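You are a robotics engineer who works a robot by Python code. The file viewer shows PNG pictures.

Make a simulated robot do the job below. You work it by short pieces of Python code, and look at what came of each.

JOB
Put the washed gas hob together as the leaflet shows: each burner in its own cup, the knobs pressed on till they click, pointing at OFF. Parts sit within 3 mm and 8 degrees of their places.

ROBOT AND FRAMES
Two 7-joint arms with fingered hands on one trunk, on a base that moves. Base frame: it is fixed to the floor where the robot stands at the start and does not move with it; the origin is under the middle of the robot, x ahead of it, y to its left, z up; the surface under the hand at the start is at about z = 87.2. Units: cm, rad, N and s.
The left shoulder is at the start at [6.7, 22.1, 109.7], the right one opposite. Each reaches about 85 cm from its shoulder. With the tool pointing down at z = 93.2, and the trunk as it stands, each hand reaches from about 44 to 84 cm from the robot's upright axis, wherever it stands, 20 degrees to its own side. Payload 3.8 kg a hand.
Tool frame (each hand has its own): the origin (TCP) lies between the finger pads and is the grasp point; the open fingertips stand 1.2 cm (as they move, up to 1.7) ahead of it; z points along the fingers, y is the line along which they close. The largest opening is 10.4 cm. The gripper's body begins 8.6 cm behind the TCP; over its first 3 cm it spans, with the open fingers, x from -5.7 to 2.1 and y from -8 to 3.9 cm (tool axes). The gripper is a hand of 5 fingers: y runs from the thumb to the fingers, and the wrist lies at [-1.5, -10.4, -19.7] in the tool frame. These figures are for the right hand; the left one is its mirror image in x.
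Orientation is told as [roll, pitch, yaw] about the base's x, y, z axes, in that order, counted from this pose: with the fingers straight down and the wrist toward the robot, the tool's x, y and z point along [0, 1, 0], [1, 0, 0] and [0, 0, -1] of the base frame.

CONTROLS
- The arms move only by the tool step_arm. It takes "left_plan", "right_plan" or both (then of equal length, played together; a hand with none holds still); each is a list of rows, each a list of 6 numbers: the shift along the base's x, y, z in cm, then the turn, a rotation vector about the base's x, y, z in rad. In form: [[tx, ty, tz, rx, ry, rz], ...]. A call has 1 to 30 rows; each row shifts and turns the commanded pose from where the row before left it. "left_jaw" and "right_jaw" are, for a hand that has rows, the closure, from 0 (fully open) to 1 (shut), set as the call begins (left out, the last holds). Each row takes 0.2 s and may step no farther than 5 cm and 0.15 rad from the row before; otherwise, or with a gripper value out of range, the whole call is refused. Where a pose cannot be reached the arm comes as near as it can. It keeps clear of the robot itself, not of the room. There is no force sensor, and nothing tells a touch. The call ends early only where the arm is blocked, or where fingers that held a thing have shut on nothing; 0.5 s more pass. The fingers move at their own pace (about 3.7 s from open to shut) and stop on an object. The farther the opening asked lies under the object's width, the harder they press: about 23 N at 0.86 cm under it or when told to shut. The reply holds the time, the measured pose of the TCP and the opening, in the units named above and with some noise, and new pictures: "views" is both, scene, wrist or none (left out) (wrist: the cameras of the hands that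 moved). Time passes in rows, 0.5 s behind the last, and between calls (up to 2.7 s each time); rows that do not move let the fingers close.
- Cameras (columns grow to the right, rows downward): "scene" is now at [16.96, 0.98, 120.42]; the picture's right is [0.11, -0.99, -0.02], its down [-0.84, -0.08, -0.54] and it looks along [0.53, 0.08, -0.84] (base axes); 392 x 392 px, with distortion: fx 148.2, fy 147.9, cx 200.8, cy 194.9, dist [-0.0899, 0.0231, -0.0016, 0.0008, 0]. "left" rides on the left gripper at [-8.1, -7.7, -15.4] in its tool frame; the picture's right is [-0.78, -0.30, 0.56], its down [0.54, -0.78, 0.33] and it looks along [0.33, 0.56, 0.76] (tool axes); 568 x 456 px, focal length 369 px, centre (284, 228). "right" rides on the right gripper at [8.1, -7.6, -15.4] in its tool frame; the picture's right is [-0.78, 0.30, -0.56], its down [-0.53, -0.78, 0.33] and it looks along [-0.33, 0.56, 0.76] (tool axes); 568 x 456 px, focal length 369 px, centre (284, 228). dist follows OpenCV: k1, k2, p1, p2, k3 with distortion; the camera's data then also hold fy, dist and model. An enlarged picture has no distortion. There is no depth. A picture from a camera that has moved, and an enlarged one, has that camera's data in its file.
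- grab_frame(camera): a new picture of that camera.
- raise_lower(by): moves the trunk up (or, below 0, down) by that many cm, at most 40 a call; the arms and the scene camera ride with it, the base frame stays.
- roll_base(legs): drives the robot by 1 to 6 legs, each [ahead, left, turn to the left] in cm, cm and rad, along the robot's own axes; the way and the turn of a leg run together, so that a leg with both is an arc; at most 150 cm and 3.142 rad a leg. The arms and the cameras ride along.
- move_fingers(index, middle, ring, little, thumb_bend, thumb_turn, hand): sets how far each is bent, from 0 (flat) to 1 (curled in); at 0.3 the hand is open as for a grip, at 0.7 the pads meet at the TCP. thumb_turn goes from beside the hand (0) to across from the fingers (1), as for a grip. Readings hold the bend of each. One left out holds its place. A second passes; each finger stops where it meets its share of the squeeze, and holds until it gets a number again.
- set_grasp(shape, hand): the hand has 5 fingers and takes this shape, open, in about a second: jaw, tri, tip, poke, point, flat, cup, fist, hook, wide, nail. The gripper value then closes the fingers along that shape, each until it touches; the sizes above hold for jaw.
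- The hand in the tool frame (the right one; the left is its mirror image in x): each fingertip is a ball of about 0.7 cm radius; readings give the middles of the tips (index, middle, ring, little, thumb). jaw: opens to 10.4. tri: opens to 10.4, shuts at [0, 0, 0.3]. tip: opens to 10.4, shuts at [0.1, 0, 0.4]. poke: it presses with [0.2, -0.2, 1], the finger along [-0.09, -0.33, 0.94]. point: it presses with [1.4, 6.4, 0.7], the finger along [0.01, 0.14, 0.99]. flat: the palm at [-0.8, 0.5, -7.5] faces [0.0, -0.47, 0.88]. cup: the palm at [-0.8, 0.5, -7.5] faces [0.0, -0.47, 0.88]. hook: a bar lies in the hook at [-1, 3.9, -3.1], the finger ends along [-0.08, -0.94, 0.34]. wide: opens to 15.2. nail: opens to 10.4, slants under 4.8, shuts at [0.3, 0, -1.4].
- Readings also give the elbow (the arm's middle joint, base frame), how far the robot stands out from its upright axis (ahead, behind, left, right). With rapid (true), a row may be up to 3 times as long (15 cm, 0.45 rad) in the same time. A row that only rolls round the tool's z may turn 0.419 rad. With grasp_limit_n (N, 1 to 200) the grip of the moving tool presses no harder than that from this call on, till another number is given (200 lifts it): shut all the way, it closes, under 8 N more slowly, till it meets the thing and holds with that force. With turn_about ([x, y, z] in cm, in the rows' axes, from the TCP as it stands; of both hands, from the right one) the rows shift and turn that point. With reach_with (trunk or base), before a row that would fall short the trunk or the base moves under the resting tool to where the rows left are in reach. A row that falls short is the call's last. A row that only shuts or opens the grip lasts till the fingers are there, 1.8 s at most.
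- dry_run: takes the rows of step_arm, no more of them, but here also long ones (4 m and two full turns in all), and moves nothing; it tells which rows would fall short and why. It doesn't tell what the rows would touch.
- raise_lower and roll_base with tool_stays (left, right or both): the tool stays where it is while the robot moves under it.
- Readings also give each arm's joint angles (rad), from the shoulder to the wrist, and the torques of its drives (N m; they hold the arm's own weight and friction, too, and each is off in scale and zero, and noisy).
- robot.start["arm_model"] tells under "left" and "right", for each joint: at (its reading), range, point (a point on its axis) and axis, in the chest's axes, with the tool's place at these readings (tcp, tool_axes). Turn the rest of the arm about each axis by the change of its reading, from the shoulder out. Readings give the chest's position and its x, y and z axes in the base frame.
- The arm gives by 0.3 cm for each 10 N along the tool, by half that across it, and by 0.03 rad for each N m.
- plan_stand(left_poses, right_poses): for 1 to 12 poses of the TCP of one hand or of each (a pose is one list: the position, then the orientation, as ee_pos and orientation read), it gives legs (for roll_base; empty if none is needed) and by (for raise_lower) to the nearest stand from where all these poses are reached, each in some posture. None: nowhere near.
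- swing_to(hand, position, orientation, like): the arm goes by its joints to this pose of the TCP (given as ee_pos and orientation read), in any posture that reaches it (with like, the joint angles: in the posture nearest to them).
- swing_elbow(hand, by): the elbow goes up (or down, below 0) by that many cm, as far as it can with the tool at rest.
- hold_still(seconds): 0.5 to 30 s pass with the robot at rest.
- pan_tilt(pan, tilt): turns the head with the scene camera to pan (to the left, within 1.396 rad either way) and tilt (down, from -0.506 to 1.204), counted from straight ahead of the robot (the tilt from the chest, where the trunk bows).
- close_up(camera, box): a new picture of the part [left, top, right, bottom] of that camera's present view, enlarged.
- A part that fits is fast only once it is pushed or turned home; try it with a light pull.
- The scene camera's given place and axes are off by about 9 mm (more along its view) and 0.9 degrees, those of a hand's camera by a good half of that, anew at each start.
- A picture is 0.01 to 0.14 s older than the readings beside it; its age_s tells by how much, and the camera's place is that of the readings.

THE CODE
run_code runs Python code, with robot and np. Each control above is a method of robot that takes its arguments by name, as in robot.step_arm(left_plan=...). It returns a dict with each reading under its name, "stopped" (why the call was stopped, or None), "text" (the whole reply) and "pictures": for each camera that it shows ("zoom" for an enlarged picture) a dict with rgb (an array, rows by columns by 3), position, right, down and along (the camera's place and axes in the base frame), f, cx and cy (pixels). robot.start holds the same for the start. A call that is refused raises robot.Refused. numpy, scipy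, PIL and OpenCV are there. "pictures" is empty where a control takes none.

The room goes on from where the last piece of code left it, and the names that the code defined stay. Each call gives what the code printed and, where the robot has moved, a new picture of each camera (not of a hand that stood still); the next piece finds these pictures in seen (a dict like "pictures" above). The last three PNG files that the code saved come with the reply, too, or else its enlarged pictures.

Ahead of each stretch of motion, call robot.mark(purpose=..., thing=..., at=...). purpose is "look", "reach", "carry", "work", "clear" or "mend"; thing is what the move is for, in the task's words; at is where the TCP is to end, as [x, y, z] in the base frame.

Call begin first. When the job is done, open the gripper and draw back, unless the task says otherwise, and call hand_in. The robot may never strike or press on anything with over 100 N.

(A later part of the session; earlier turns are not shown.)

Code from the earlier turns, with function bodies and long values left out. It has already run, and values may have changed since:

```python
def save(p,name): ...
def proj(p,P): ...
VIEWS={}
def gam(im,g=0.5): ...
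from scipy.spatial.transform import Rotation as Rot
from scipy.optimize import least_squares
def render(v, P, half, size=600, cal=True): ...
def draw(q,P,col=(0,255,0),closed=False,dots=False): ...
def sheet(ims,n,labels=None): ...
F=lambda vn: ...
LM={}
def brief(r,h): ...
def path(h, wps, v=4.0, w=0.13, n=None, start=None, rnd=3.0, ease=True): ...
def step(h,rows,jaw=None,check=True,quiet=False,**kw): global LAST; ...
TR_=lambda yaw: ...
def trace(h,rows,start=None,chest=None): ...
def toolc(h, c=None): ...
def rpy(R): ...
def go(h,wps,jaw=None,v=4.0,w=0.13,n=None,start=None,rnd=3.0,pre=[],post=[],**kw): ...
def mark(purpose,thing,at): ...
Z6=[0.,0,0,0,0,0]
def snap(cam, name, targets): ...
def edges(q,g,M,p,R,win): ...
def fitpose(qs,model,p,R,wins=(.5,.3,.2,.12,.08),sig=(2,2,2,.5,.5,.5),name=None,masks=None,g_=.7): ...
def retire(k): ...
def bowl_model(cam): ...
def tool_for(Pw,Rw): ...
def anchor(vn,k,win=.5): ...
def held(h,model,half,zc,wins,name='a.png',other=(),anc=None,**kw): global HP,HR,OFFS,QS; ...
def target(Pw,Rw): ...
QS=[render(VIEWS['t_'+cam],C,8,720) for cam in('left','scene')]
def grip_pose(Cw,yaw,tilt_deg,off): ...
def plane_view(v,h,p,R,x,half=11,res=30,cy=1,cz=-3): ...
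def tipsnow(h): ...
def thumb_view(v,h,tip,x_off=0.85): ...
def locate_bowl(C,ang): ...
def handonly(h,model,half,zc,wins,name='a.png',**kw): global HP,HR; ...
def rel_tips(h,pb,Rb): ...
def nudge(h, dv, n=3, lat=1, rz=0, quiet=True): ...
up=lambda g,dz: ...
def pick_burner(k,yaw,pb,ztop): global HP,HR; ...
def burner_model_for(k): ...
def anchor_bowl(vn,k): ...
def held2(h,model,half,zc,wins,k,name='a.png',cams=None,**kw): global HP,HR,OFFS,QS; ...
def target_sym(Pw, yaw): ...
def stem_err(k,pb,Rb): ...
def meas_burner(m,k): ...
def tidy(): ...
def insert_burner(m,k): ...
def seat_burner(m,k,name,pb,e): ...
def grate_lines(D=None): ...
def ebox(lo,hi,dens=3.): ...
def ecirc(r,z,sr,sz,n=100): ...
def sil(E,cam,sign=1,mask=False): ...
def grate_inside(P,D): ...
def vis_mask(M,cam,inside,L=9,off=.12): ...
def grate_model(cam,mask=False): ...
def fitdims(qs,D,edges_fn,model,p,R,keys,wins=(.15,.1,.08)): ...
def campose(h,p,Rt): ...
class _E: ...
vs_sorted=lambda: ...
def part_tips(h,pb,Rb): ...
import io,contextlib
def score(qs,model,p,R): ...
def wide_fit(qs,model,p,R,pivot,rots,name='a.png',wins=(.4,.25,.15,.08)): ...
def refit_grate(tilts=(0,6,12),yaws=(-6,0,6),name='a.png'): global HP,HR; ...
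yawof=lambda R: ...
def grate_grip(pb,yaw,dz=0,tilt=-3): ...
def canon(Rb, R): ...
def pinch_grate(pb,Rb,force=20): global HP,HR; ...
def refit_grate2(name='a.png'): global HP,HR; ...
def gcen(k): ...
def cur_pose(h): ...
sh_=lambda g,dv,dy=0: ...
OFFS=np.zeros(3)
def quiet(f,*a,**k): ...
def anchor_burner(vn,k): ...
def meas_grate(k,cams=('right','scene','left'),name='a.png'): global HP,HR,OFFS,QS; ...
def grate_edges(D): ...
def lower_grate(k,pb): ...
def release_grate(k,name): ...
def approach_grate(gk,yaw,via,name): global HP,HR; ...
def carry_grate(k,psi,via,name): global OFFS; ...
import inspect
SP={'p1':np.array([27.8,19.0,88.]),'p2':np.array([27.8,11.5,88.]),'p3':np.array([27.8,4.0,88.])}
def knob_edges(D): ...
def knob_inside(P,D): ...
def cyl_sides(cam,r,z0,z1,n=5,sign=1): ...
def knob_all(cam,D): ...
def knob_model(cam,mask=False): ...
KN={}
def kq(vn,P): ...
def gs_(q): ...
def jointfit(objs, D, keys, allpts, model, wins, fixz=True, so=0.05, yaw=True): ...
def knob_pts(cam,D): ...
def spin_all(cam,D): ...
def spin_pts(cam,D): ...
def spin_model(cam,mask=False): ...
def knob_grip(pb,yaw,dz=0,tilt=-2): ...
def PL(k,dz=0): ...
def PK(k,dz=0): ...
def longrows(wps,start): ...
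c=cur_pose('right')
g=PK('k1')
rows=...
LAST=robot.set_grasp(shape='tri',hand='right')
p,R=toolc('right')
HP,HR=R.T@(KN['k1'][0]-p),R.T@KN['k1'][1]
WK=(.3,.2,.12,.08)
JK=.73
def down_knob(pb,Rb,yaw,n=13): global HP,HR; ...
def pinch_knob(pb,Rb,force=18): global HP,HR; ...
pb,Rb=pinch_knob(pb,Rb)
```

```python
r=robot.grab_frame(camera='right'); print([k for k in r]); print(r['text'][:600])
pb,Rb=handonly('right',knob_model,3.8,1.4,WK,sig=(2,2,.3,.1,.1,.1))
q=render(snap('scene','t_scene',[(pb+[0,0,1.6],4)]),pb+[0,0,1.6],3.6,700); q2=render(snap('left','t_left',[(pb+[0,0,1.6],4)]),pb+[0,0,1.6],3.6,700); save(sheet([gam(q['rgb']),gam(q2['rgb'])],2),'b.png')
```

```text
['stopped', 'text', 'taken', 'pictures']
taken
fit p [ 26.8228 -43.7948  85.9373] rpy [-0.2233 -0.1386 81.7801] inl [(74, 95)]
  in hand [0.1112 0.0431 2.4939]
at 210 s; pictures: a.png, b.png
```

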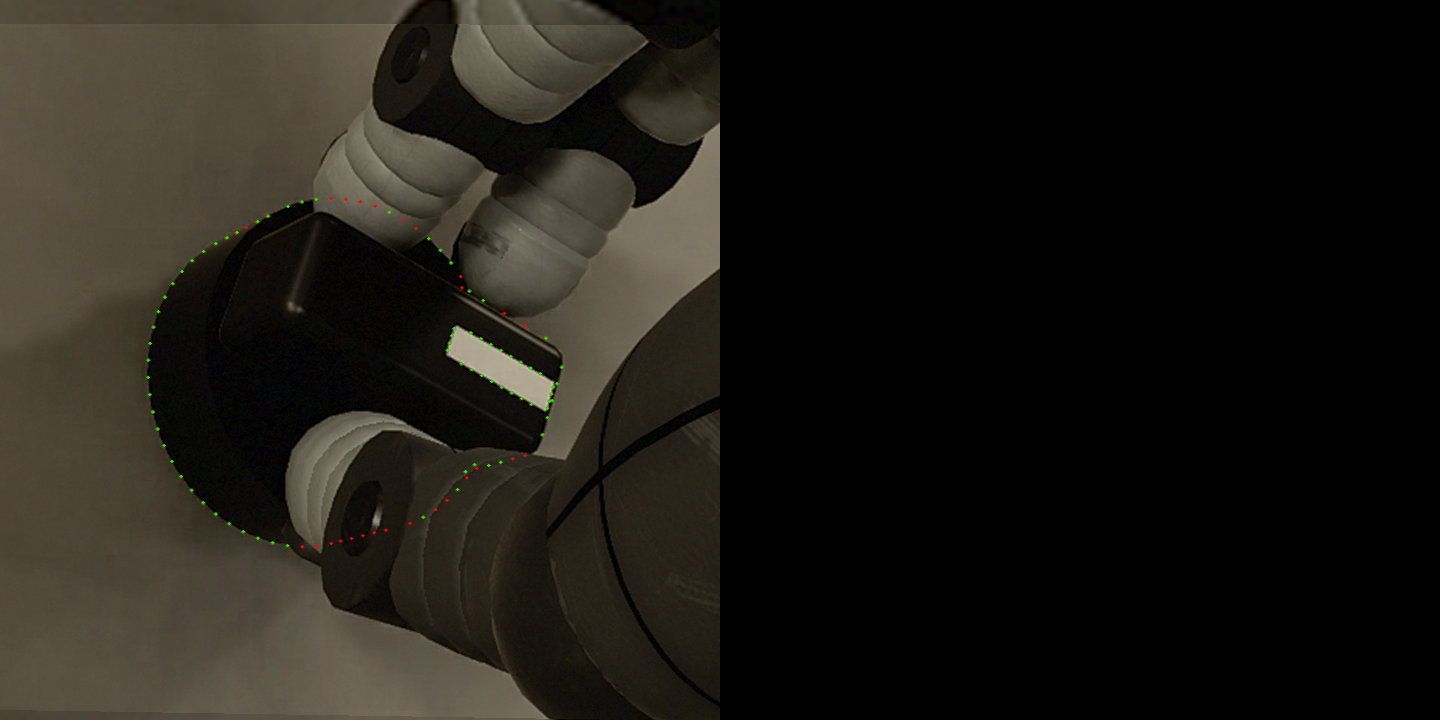

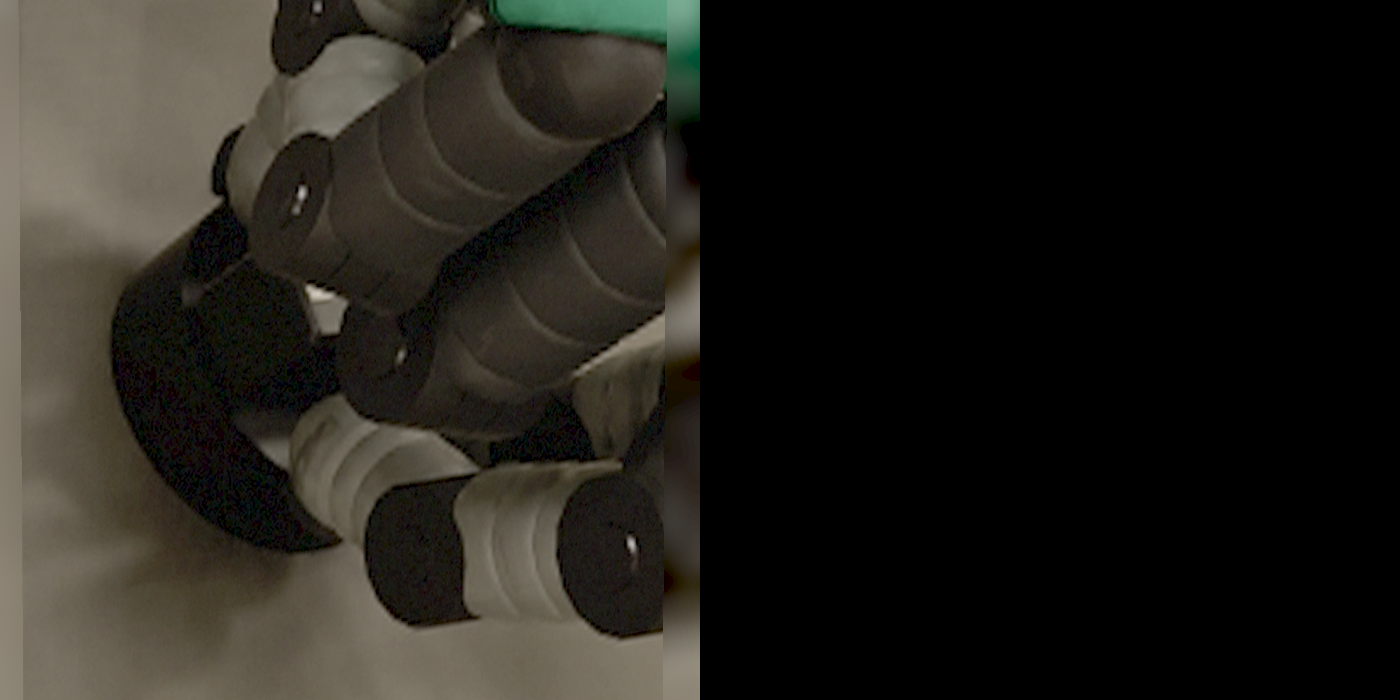

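```python
print(tipsnow('right')[1])
mark('mend','near knob',toolc('right')[0]+[0,0,.3])
e=Rb@np.array([-.1,0.05,0])+[0,0,.33]
step('right',[Z6,[float(t) for t in np.r_[e,0,0,0]]],jaw=.77)
p,R=toolc('right'); HP=R.T@(pb-p)
pb,Rb=handonly('right',knob_model,3.8,1.4,WK,sig=(2,2,.1,.01,.01,.1),name='b.png'); part_tips('right',pb,Rb); print(p)
```

```text
[[ 0.8333  1.3286  0.5747]
 [-0.9579  1.5336  0.3762]
 [-2.587  -0.8402 -5.4101]
 [-3.6207 -0.9478 -6.117 ]
 [-0.0726 -1.6612  0.4732]]
t 211.7 stopped None | base [1.61, 7.94, 0.003] chest [0.55, 8.0, 124.91]
right [26.86, -43.9, 88.74] [  0.17  -2.01 170.45] gap 2.47 tri [0.61, 0.6, 0.95, 0.96, 0.6, 1.0]
  tips [[0.85, 1.96, 0.46], [-0.91, 1.96, 0.43], [-2.48, -0.67, -5.48], [-3.62, -0.88, -6.26], [0.01, -2.16, 0.33]]
  q [0.784, 1.51, -1.176, 1.573, 1.665, -1.794, -2.925] tq [6.93, 6.62, 8.93, 0.89, 0.05, -0.65, 0.06] elbow [8.43, -43.19, 121.98]
["right joints allow a turn about the tool's z of: [3.491, 0.0]"]
fit p [ 26.6978 -43.9037  86.0318] rpy [-0.2561  0.031  80.2836] inl [(81, 91)]
  in hand [-0.1116 -0.0565  2.7234]
  tips in part: [[-0.96, 1.92, 2.35], [0.8, 1.92, 2.37], [-0.1, -2.2, 2.31]]
[ 26.7231 -44.0071  88.756 ]
at 212 s; pictures: scene, right, b.png
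```

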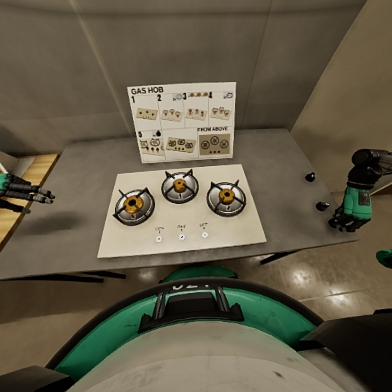

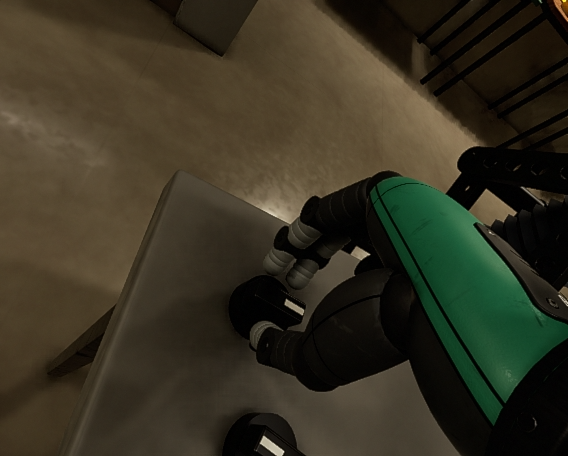

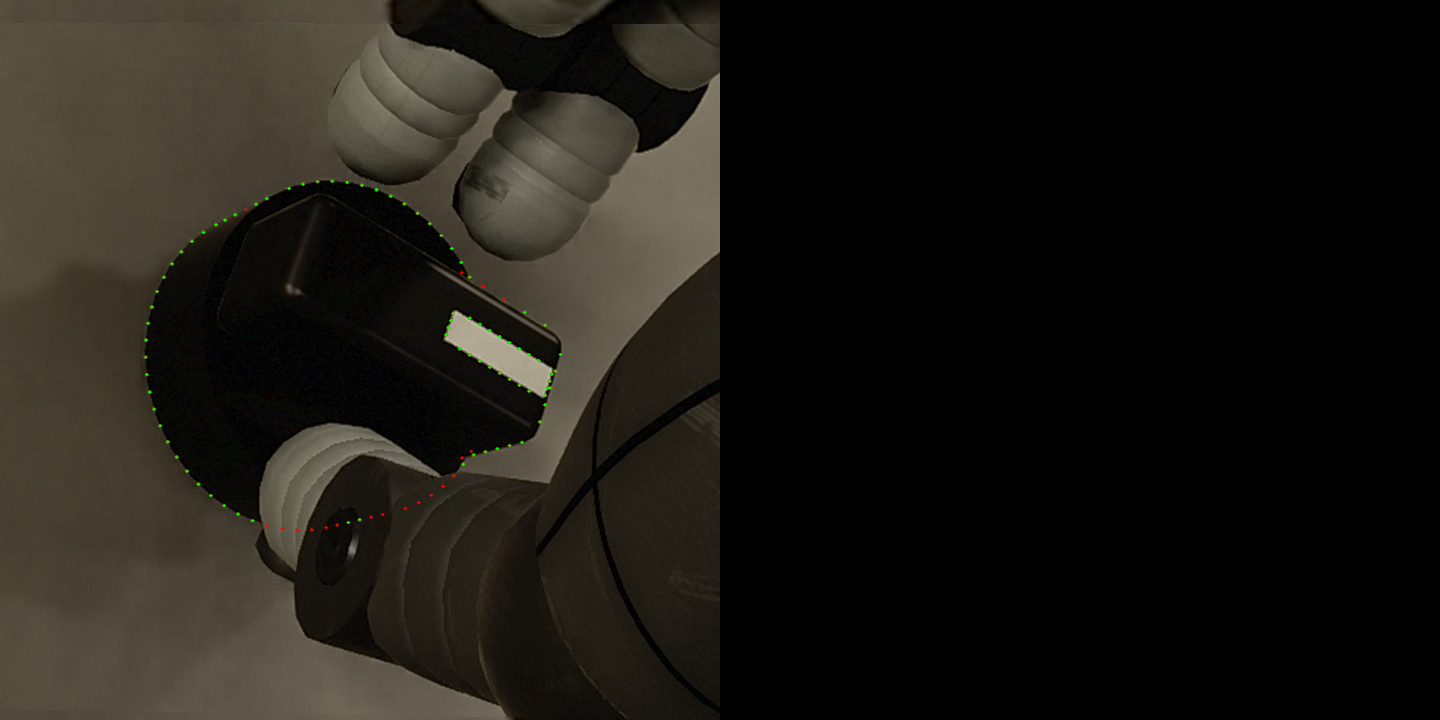

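```python
step('right',[Z6],jaw=1.0,grasp_limit_n=18)
pb,Rb=handonly('right',knob_model,3.8,1.4,WK,sig=(2,2,.3,.1,.1,.1)); part_tips('right',pb,Rb); print(toolc('right')[0])
q=render(snap('scene','t_scene',[(pb+[0,0,1.6],4)]),pb+[0,0,1.6],3.6,700); save(gam(q['rgb']),'b.png')
```

```text
t 213.2 stopped None | base [1.61, 7.94, 0.003] chest [0.56, 8.0, 124.92]
right [26.88, -43.88, 88.73] [  0.17  -2.01 170.45] gap 0.77 tri [0.66, 0.67, 0.98, 0.99, 0.67, 1.0]
  tips [[0.77, 1.25, 0.4], [-0.92, 1.09, 0.45], [-2.48, -0.7, -6.01], [-3.61, -0.69, -6.54], [0.02, -1.1, 0.32]]
  q [0.784, 1.508, -1.176, 1.573, 1.665, -1.794, -2.925] tq [7.55, 7.28, 9.17, 0.96, 0.12, -0.71, 0.05] elbow [8.43, -43.19, 121.98]
["right joints allow a turn about the tool's z of: [3.491, 0.0]"]
fit p [ 26.6775 -43.8735  86.0875] rpy [-1.5944 -0.4766 76.5504] inl [(67, 92)]
  in hand [-0.1252 -0.0092  2.6717]
  tips in part: [[-0.94, 1.05, 2.36], [0.75, 1.01, 2.28], [-0.03, -1.25, 2.28]]
[ 26.7464 -43.9979  88.7584]
at 213 s; pictures: scene, right, a.png, b.png
```

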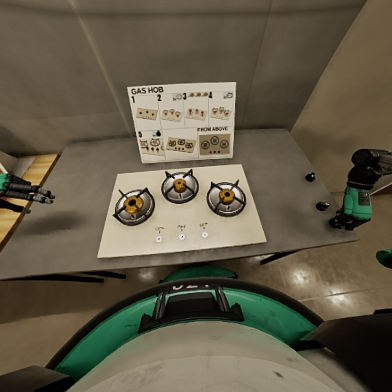

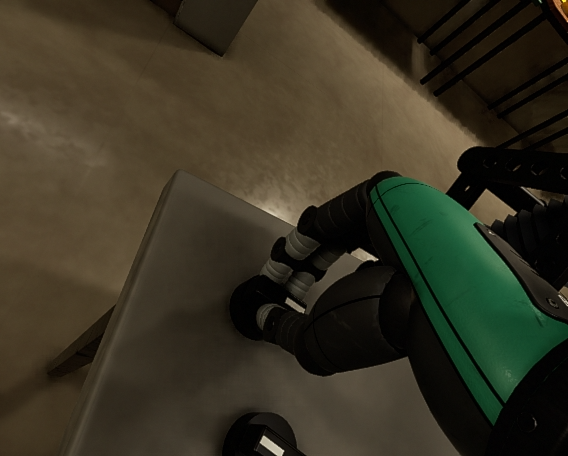

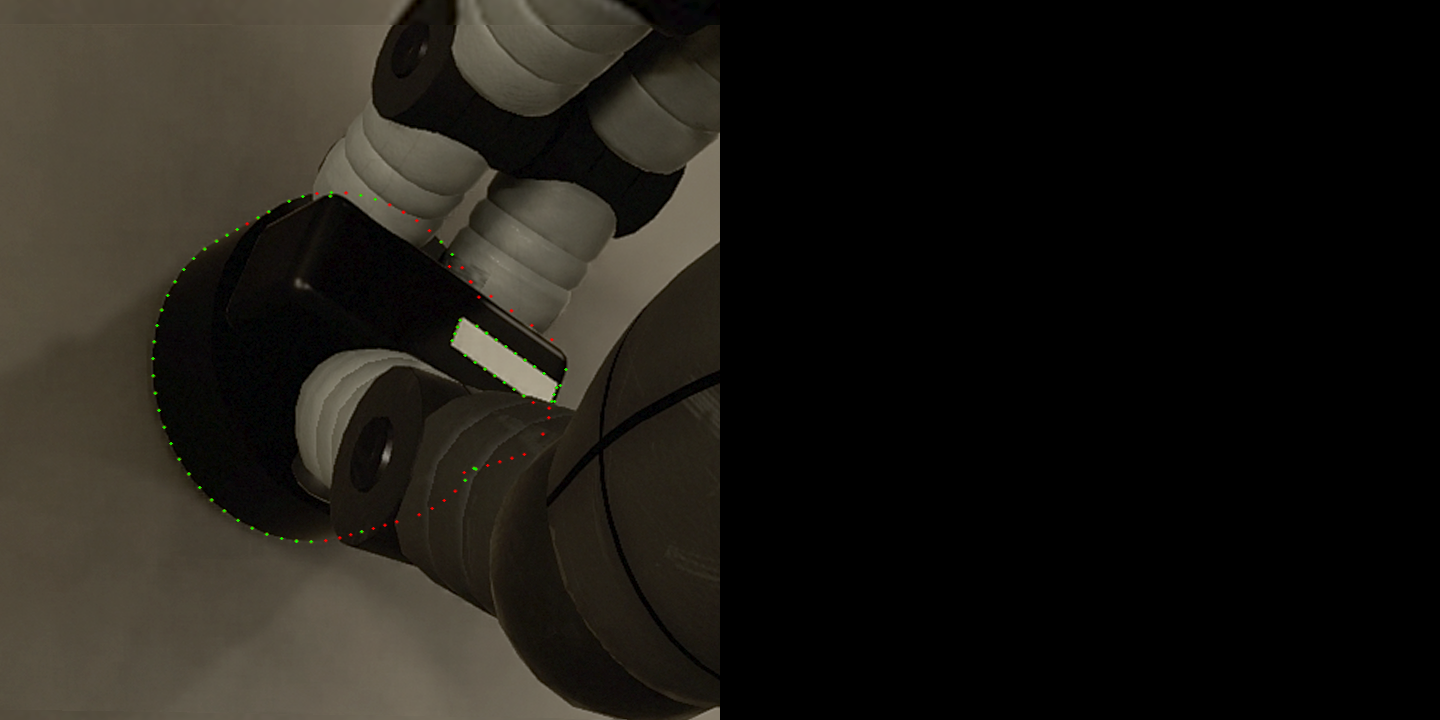

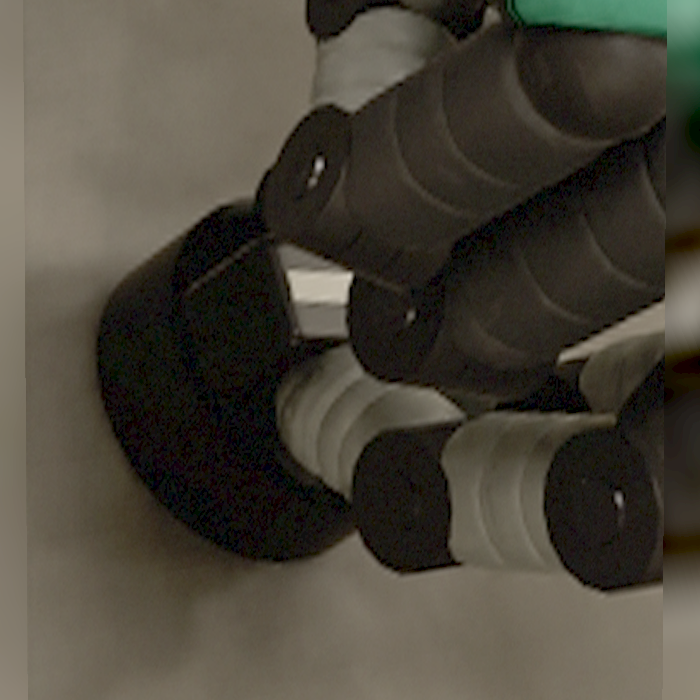

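```python
def anchor_model(vn,P,model,R=np.eye(3),half=2.0,zc=.8,wins=(.3,.2,.1,.06),show=None):
    v=VIEWS[vn]; v.pop('ex',None); q=render(v,P+[0,0,zc],half,480); g=gs_(q); o=np.zeros(2); B=np.stack([q['right'],q['down']],1)
    for win in wins:
        pp=P+B@o; M=model(R.T@(q['position']-pp)); e,nr,ok,sc=edges(q,g,M,pp,R,win)
        if ok.sum()<15: return None,0
        f=lambda x:((proj(q,M[ok,:3]@R.T+P+B@x)-e[ok])*nr[ok]).sum(1)/sc
        s=least_squares(f,o,loss='cauchy',f_scale=max(.012,win/8)); o=s.x
    fr=(abs(s.fun)<.02).sum()/len(M)
    if show is not None: draw(q,M[:,:3]@R.T+P+B@o,(0,255,0),dots=True); show.append(q['rgb'])
    return -B@o,fr
KON={}
def anchor_knobs(vn,k):
    # nearest visible bare spindle, else an OFF mark
    c=[]
    for j in SP:
        if j in KON: continue
        uv=proj(F(vn),SP[j]); h,w=VIEWS[vn]['full']['rgb'].shape[:2]
        if not(0<uv[0]<w and 0<uv[1]<h): continue
        e,fr=anchor_model(vn,SP[j],spin_model)
        if fr>.55: c.append((j,np.linalg.norm(SP[j]-SP[k]),e))
    for j in ('off1','off2','off3'):
        with contextlib.redirect_stdout(io.StringIO()): a=anchor(vn,j)
        if a: c.append((j,np.linalg.norm(LM[j]['P']-SP[k])+6,VIEWS[vn]['ex'][:3]))
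    VIEWS[vn].pop('ex',None)
    if c: VIEWS[vn]['ex']=np.r_[min(c,key=lambda t:t[1])[2],0,0,0]
    print('  ',vn,[(t[0],np.round(t[2],2).tolist()) for t in sorted(c,key=lambda t:t[1])][:4])
    return bool(c)
def meas_knob(k,name='a.png',cams=('right','scene','left'),guess=None,wins=WK):
    global HP,HR,QS,OFFS
    p,R=toolc('right'); pb=p+R@HP; Rb=R@HR; QS=[]
    if guess is not None: pb,Rb=guess
    C=pb+Rb@[0,0,.8]
    for cam in cams:
        v=snap(cam,'t_'+cam,[(C,3.9)]+[(SP[j]+[0,0,.6],2.4) for j in SP if j not in KON]+[(LM[j]['P'],2.8) for j in ('off1','off2','off3')]); anchor_knobs('t_'+cam,k); QS.append(render(v,C,3.6,720))
    OFFS=VIEWS['t_right'].get('ex',np.zeros(6))[:3]
    pb,Rb=fitpose(QS,knob_model,pb+OFFS*(guess is None),Rb,wins=wins,name=name); HP,HR=R.T@(pb-OFFS-p),R.T@Rb
    print('  in hand',HP,'tool',p+OFFS,rpy(R)); print('OFF SPINDLE',pb-SP[k],'tq',LAST.get('right_joint_torques',[kk for kk in LAST if 'torq' in kk])); return pb,Rb
mark('carry','knob to the right spindle',PL('p3')[0]); OFFS=np.zeros(3)
c=cur_pose('right'); tg=target(np.r_[SP['p3'][:2],89.35],np.eye(3)); print(tg)
rows=path('right',[sh_(c,[0,0,2.2]),([27.8,-33,92.6],150,c[2]),sh_(tg,[0,-5,.7],7),tg],v=3.6,w=.12,rnd=1.5,start=toolc('right')); print(len(rows)); trace('right',rows)
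step('right',rows); pb,Rb=meas_knob('p3')
```

```text
(array([27.8196,  3.9192, 92.018 ]), np.float64(93.87175866080541), array([0.064 , 0.016 , 0.0004]))
16
0.09@88 0.19@92 0.23@92 0.28@92 0.35@92 0.43@92 0.52@92 0.46@80 0.40@72 0.34@59 0.29@48 0.24@40 0.21@32 0.18@24 0.18@16 0.18@16
t 217.6 stopped None | base [1.61, 7.94, 0.003] chest [0.57, 8.0, 124.87]
right [28.02, 4.13, 92.05] [ 0.34 -3.5  94.08] gap 0.76 tri [0.66, 0.67, 1.0, 1.0, 0.67, 1.0]
  tips [[0.77, 1.25, 0.4], [-0.92, 1.09, 0.45], [-2.47, -0.37, -6.56], [-3.75, -0.57, -7.16], [0.02, -1.1, 0.32]]
  q [0.864, 1.028, -1.297, 2.327, 1.36, -0.904, -0.504] tq [8.41, 2.49, 8.35, 5.88, 0.17, 0.55, 0.03] elbow [17.91, -37.55, 113.38]
["right joints allow a turn about the tool's z of: [0.524, -3.316]"]
   t_right [('p2', [0.02, -0.05, -0.04]), ('p1', [0.02, -0.04, -0.04])]
   t_scene [('p2', [-0.01, 0.01, -0.0]), ('off2', [-0.01, -0.0, -0.0]), ('p1', [-0.01, 0.01, -0.0]), ('off1', [-0.01, -0.01, -0.0])]
   t_left [('p3', [0.02, -0.07, 0.21]), ('p2', [0.02, -0.08, 0.2]), ('p1', [0.02, -0.09, 0.2]), ('off1', [0.04, -0.09, 0.18])]
fit p [28.0838  4.1895 89.2171] rpy [-0.3656 -0.5875  0.886 ] inl [(66, 85), (58, 74), (57, 72)]
  in hand [-0.1398 -0.0578  2.5956] tool [27.9726  4.075  91.8122] [ 0.4545 -3.6168 94.1424]
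OFF SPINDLE [0.1814 0.0999 2.0471] tq ['left_joint torques', 'right_joint torques']
at 218 s; pictures: scene, right, a.png
```

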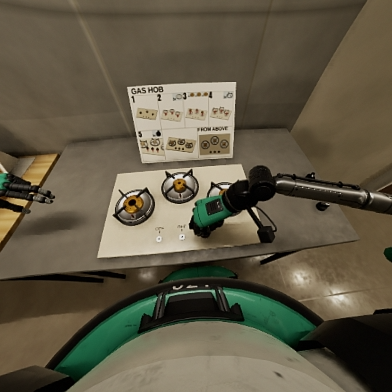

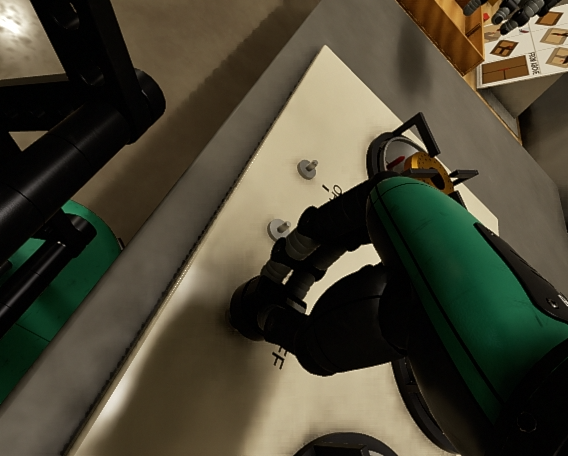

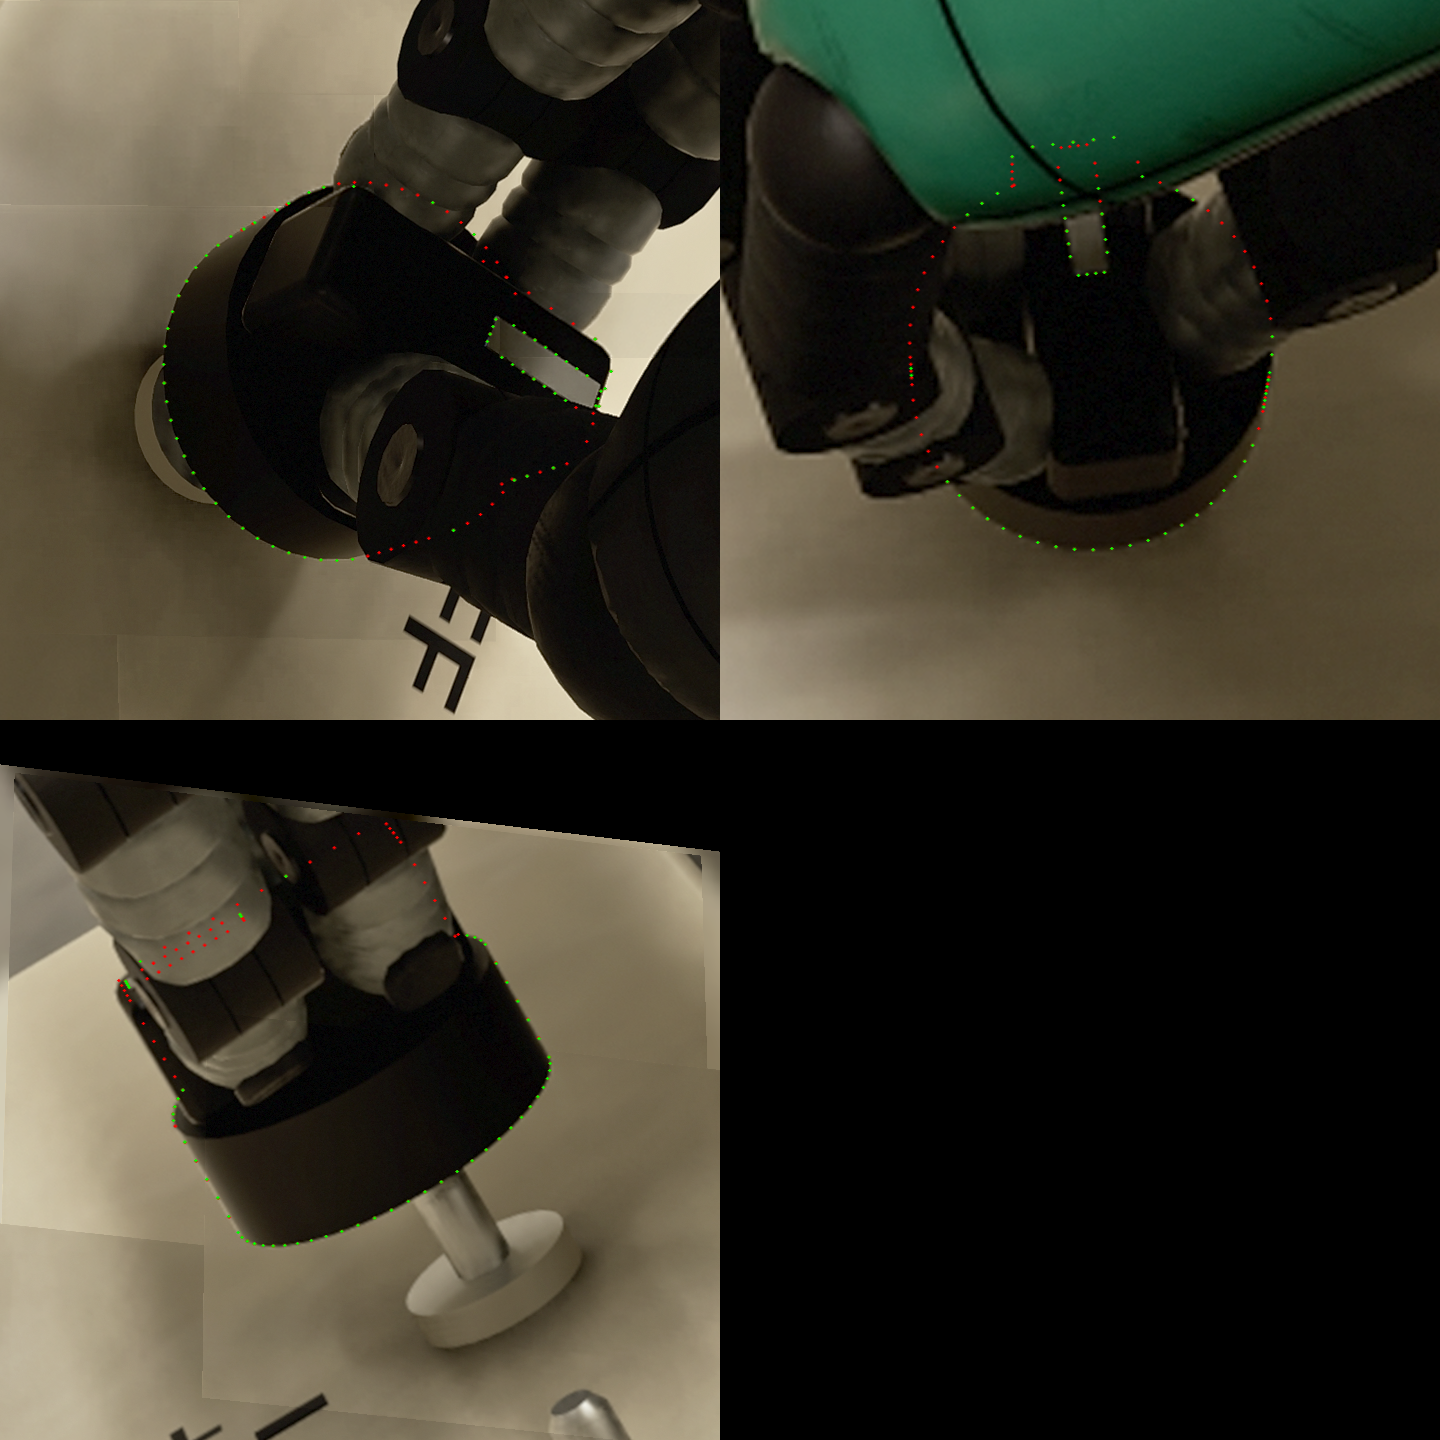

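```python
src=inspect.getsource(meas_knob).replace("LAST.get('right_joint_torques',[kk for kk in LAST if 'torq' in kk])","LAST['right_joint torques']"); exec(src)
e=SP['p3']-pb; nudge('right',[e[0]*.75,e[1]*.75,1.75+e[2]],1,1); pb,Rb=meas_knob('p3')
```

```text
t_right [('p2', [0.08, -0.04, -0.0]), ('p1', [0.08, -0.04, -0.02])]
   t_scene [('p2', [-0.0, 0.01, -0.0]), ('off2', [-0.0, -0.0, -0.0]), ('p1', [-0.0, 0.01, 0.0]), ('off1', [-0.0, -0.01, -0.0])]
   t_left [('p3', [0.02, -0.07, 0.21]), ('p2', [0.02, -0.08, 0.2]), ('p1', [0.02, -0.09, 0.2]), ('off1', [0.04, -0.09, 0.19])]
fit p [27.9226  4.1043 88.8983] rpy [1.6754 1.15   6.6916] inl [(68, 81), (52, 74), (57, 77)]
  in hand [-0.1317 -0.0028  2.695 ] tool [27.8201  3.9325 91.5891] [ 0.3652 -3.5488 94.095 ]
OFF SPINDLE [0.0202 0.0148 1.7283] tq [8.79, 1.99, 8.34, 6.37, 0.23, 0.57, 0.05]
at 218 s; pictures: scene, right, a.png
```

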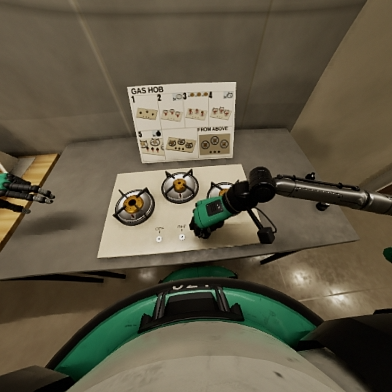

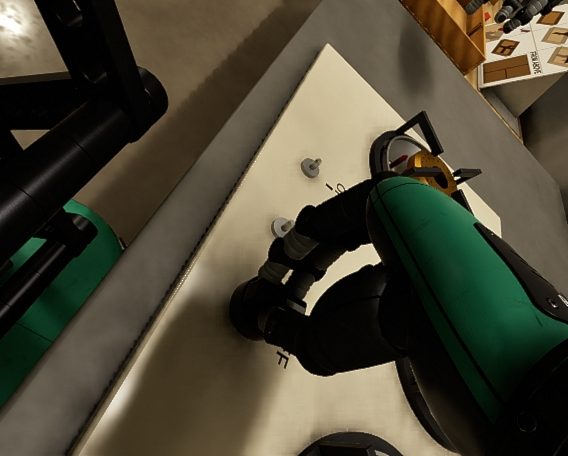

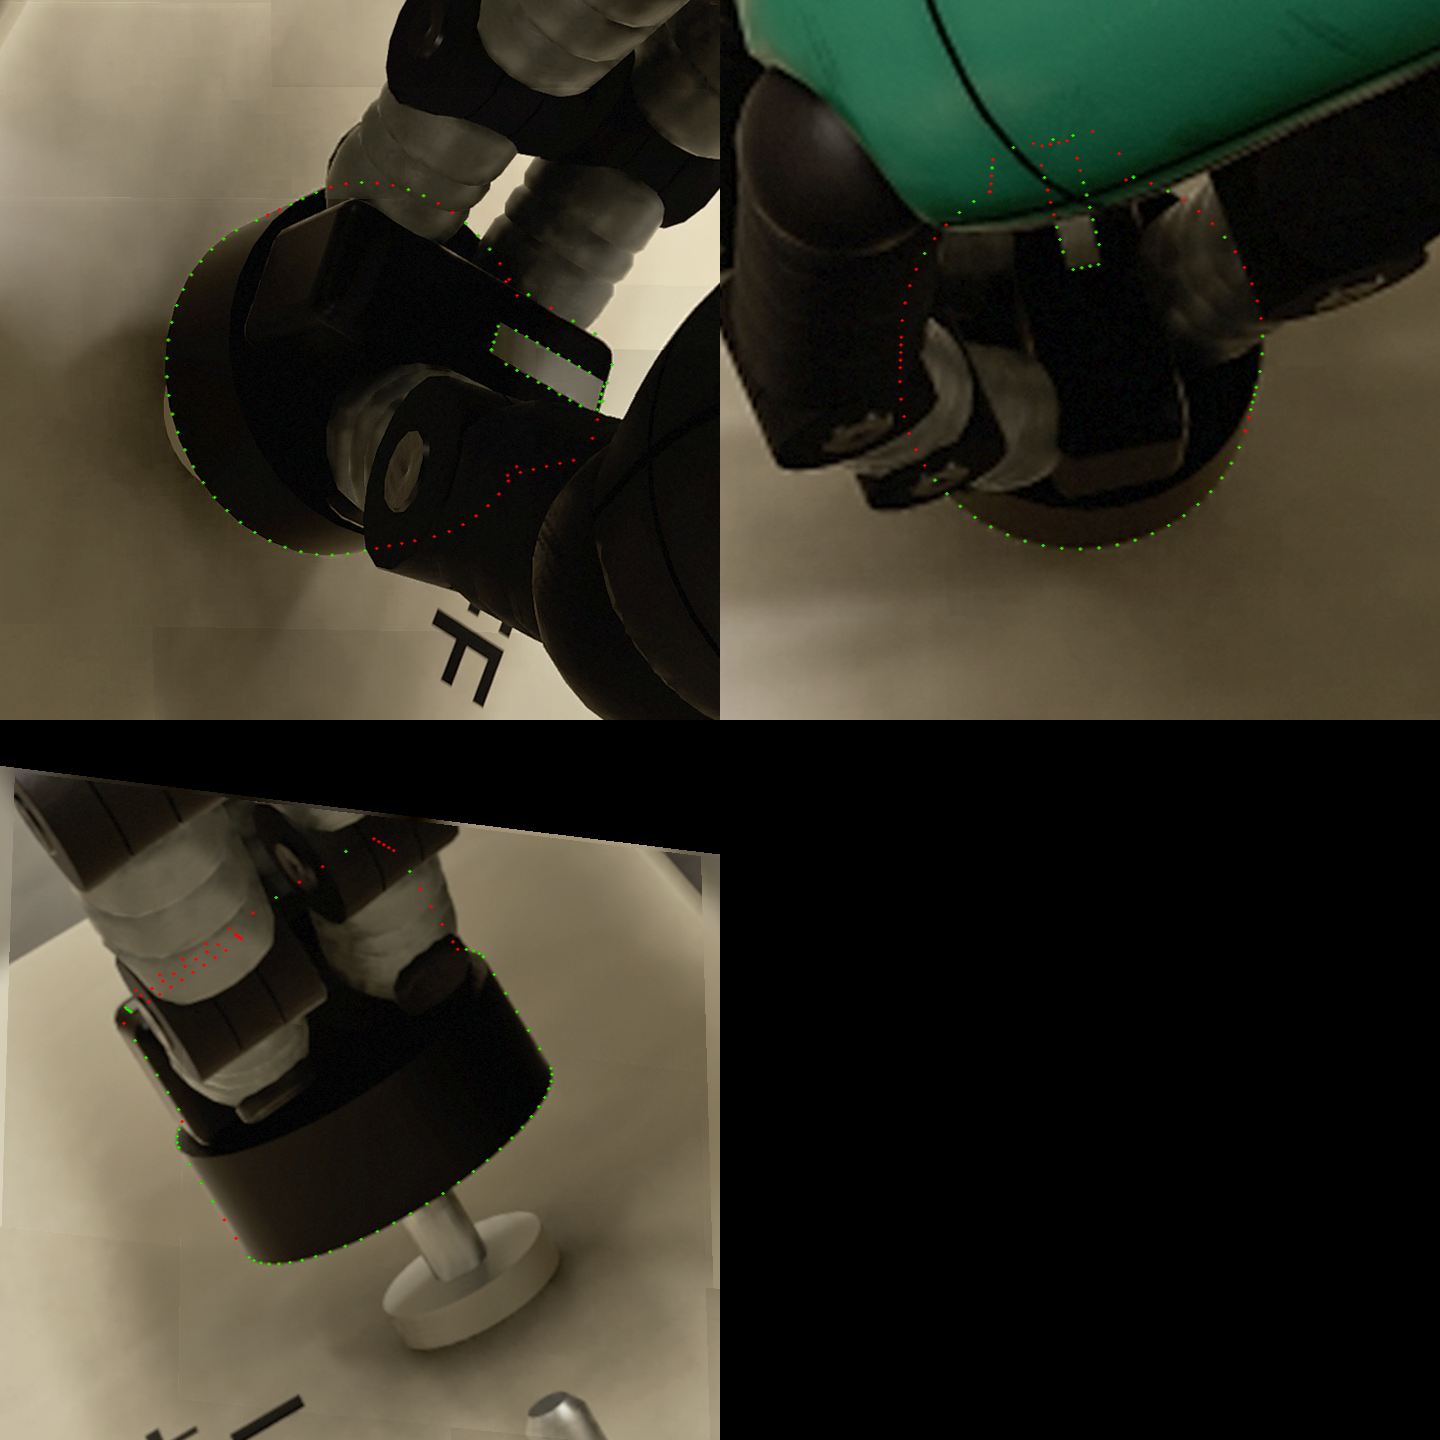

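```python
print(LAST['right_fingertips'],LAST['right_finger_gap']); print(tipsnow('right')[1]); pb,Rb=meas_knob('p3')
```

```text
[[0.87, 1.03, 0.26], [-0.92, 1.09, 0.45], [-2.47, -0.37, -6.56], [-3.75, -0.57, -7.16], [-0.05, -1.2, 0.28]] 0.77
[[ 0.6533  1.1612  0.2684]
 [-1.157   1.2259  0.3611]
 [-2.6795 -0.2601 -6.6542]
 [-3.8594 -0.52   -7.0786]
 [-0.2872 -1.1197  0.3213]]
   t_right [('p2', [0.08, -0.04, -0.0]), ('p1', [0.08, -0.04, -0.02])]
   t_scene [('p2', [-0.0, 0.01, -0.0]), ('off2', [-0.0, -0.0, -0.0]), ('p1', [-0.0, 0.01, 0.0]), ('off1', [-0.0, -0.01, -0.0])]
   t_left [('p3', [0.02, -0.07, 0.21]), ('p2', [0.02, -0.08, 0.2]), ('p1', [0.02, -0.09, 0.2]), ('off1', [0.04, -0.09, 0.19])]
fit p [27.9215  4.1042 88.8976] rpy [1.67   1.1504 6.6058] inl [(66, 80), (50, 70), (54, 75)]
  in hand [-0.1303 -0.0028  2.6958] tool [27.8204  3.9324 91.5891] [ 0.3652 -3.5488 94.095 ]
OFF SPINDLE [0.0191 0.0146 1.7276] tq [8.79, 1.99, 8.34, 6.37, 0.23, 0.57, 0.05]
at 218 s; pictures: scene, a.png
```

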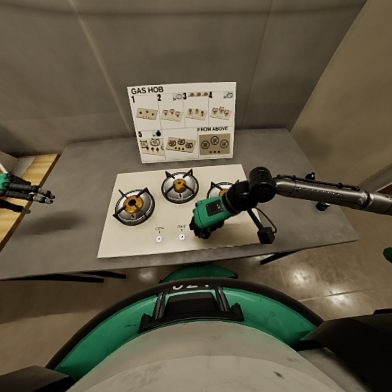

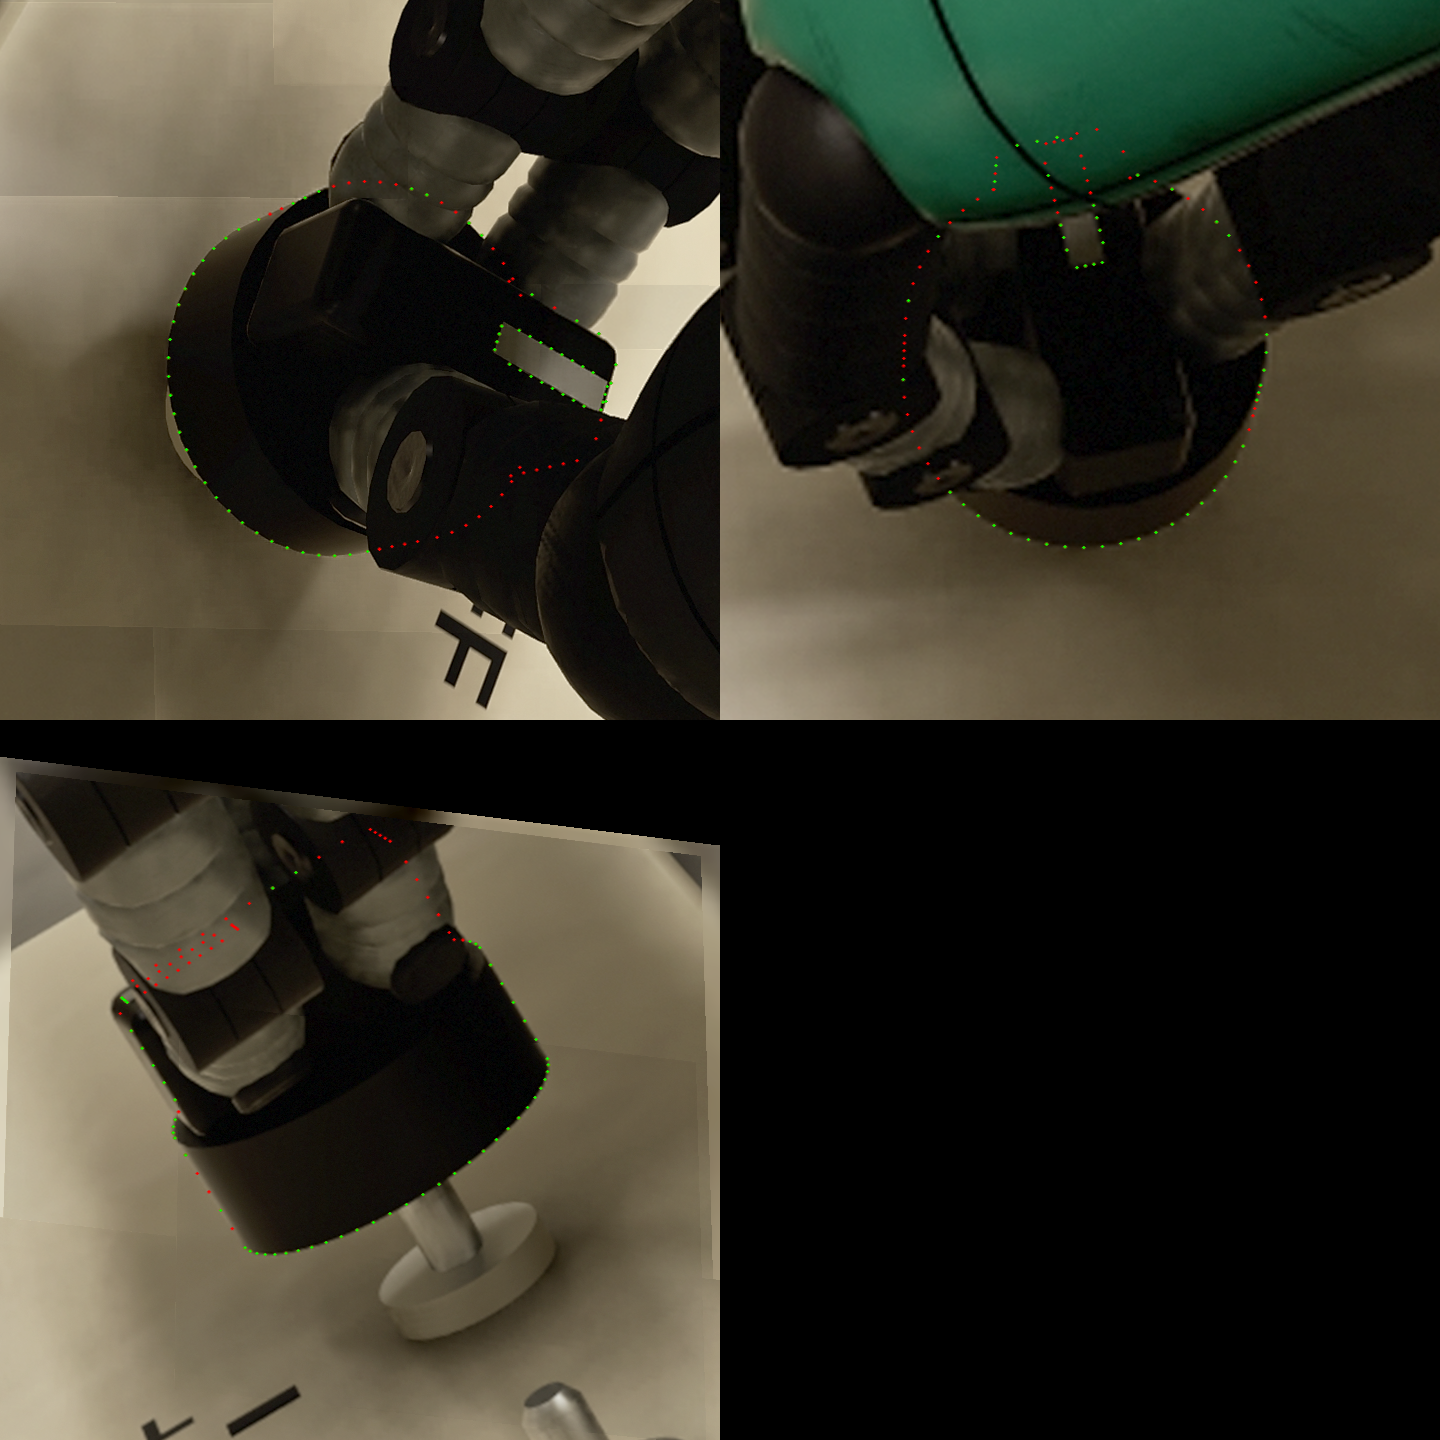

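```python
def align_rows(pb,Rb,goal,n=2,gl=.75,gr=1.):
    p,R=toolc('right'); rv=-Rot.from_matrix(Rb).as_rotvec()*gr; arm=R@HP
    e=(np.array(goal)-pb)*[gl,gl,1]+arm-Rot.from_rotvec(rv).apply(arm)
    return [[float(t) for t in np.r_[e,rv]/n] for i in range(n)]
step('right',align_rows(pb,Rb,SP['p3']+[0,0,1.68],2,gr=.93),quiet=True); pb,Rb=meas_knob('p3',name='b.png')
e=SP['p3']-pb
if np.hypot(*e[:2])<.09 and abs(yawof(Rb))<2.5:
    mark('work','press the knob on the right spindle',PL('p3')[0])
    nudge('right',[e[0]*.7,e[1]*.7,.95+e[2]],4,1); pb,Rb=meas_knob('p3')
```

```text
t_right [('p2', [-0.07, 0.04, 0.0]), ('p1', [-0.09, 0.03, -0.01]), ('off1', [-0.09, 0.03, -0.03])]
   t_scene [('p2', [-0.01, 0.01, -0.0]), ('off2', [-0.01, -0.01, -0.0]), ('p1', [-0.01, 0.01, -0.0]), ('off1', [-0.01, -0.01, -0.0])]
   t_left [('p3', [0.02, -0.07, 0.21]), ('p2', [0.03, -0.08, 0.2]), ('p1', [0.03, -0.09, 0.2]), ('off1', [0.04, -0.09, 0.19])]
fit p [28.0285  4.1315 88.8095] rpy [ 0.4528 -0.2163  0.8982] inl [(65, 79), (52, 74), (60, 81)]
  in hand [-0.1791  0.0251  2.7117] tool [27.8086  4.0236 91.5161] [-0.7772 -1.9176 87.9327]
OFF SPINDLE [0.1261 0.0419 1.6395] tq [7.48, 1.87, 8.79, 6.96, 0.06, 0.51, 0.03]
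at 219 s; pictures: scene, right, b.png
```

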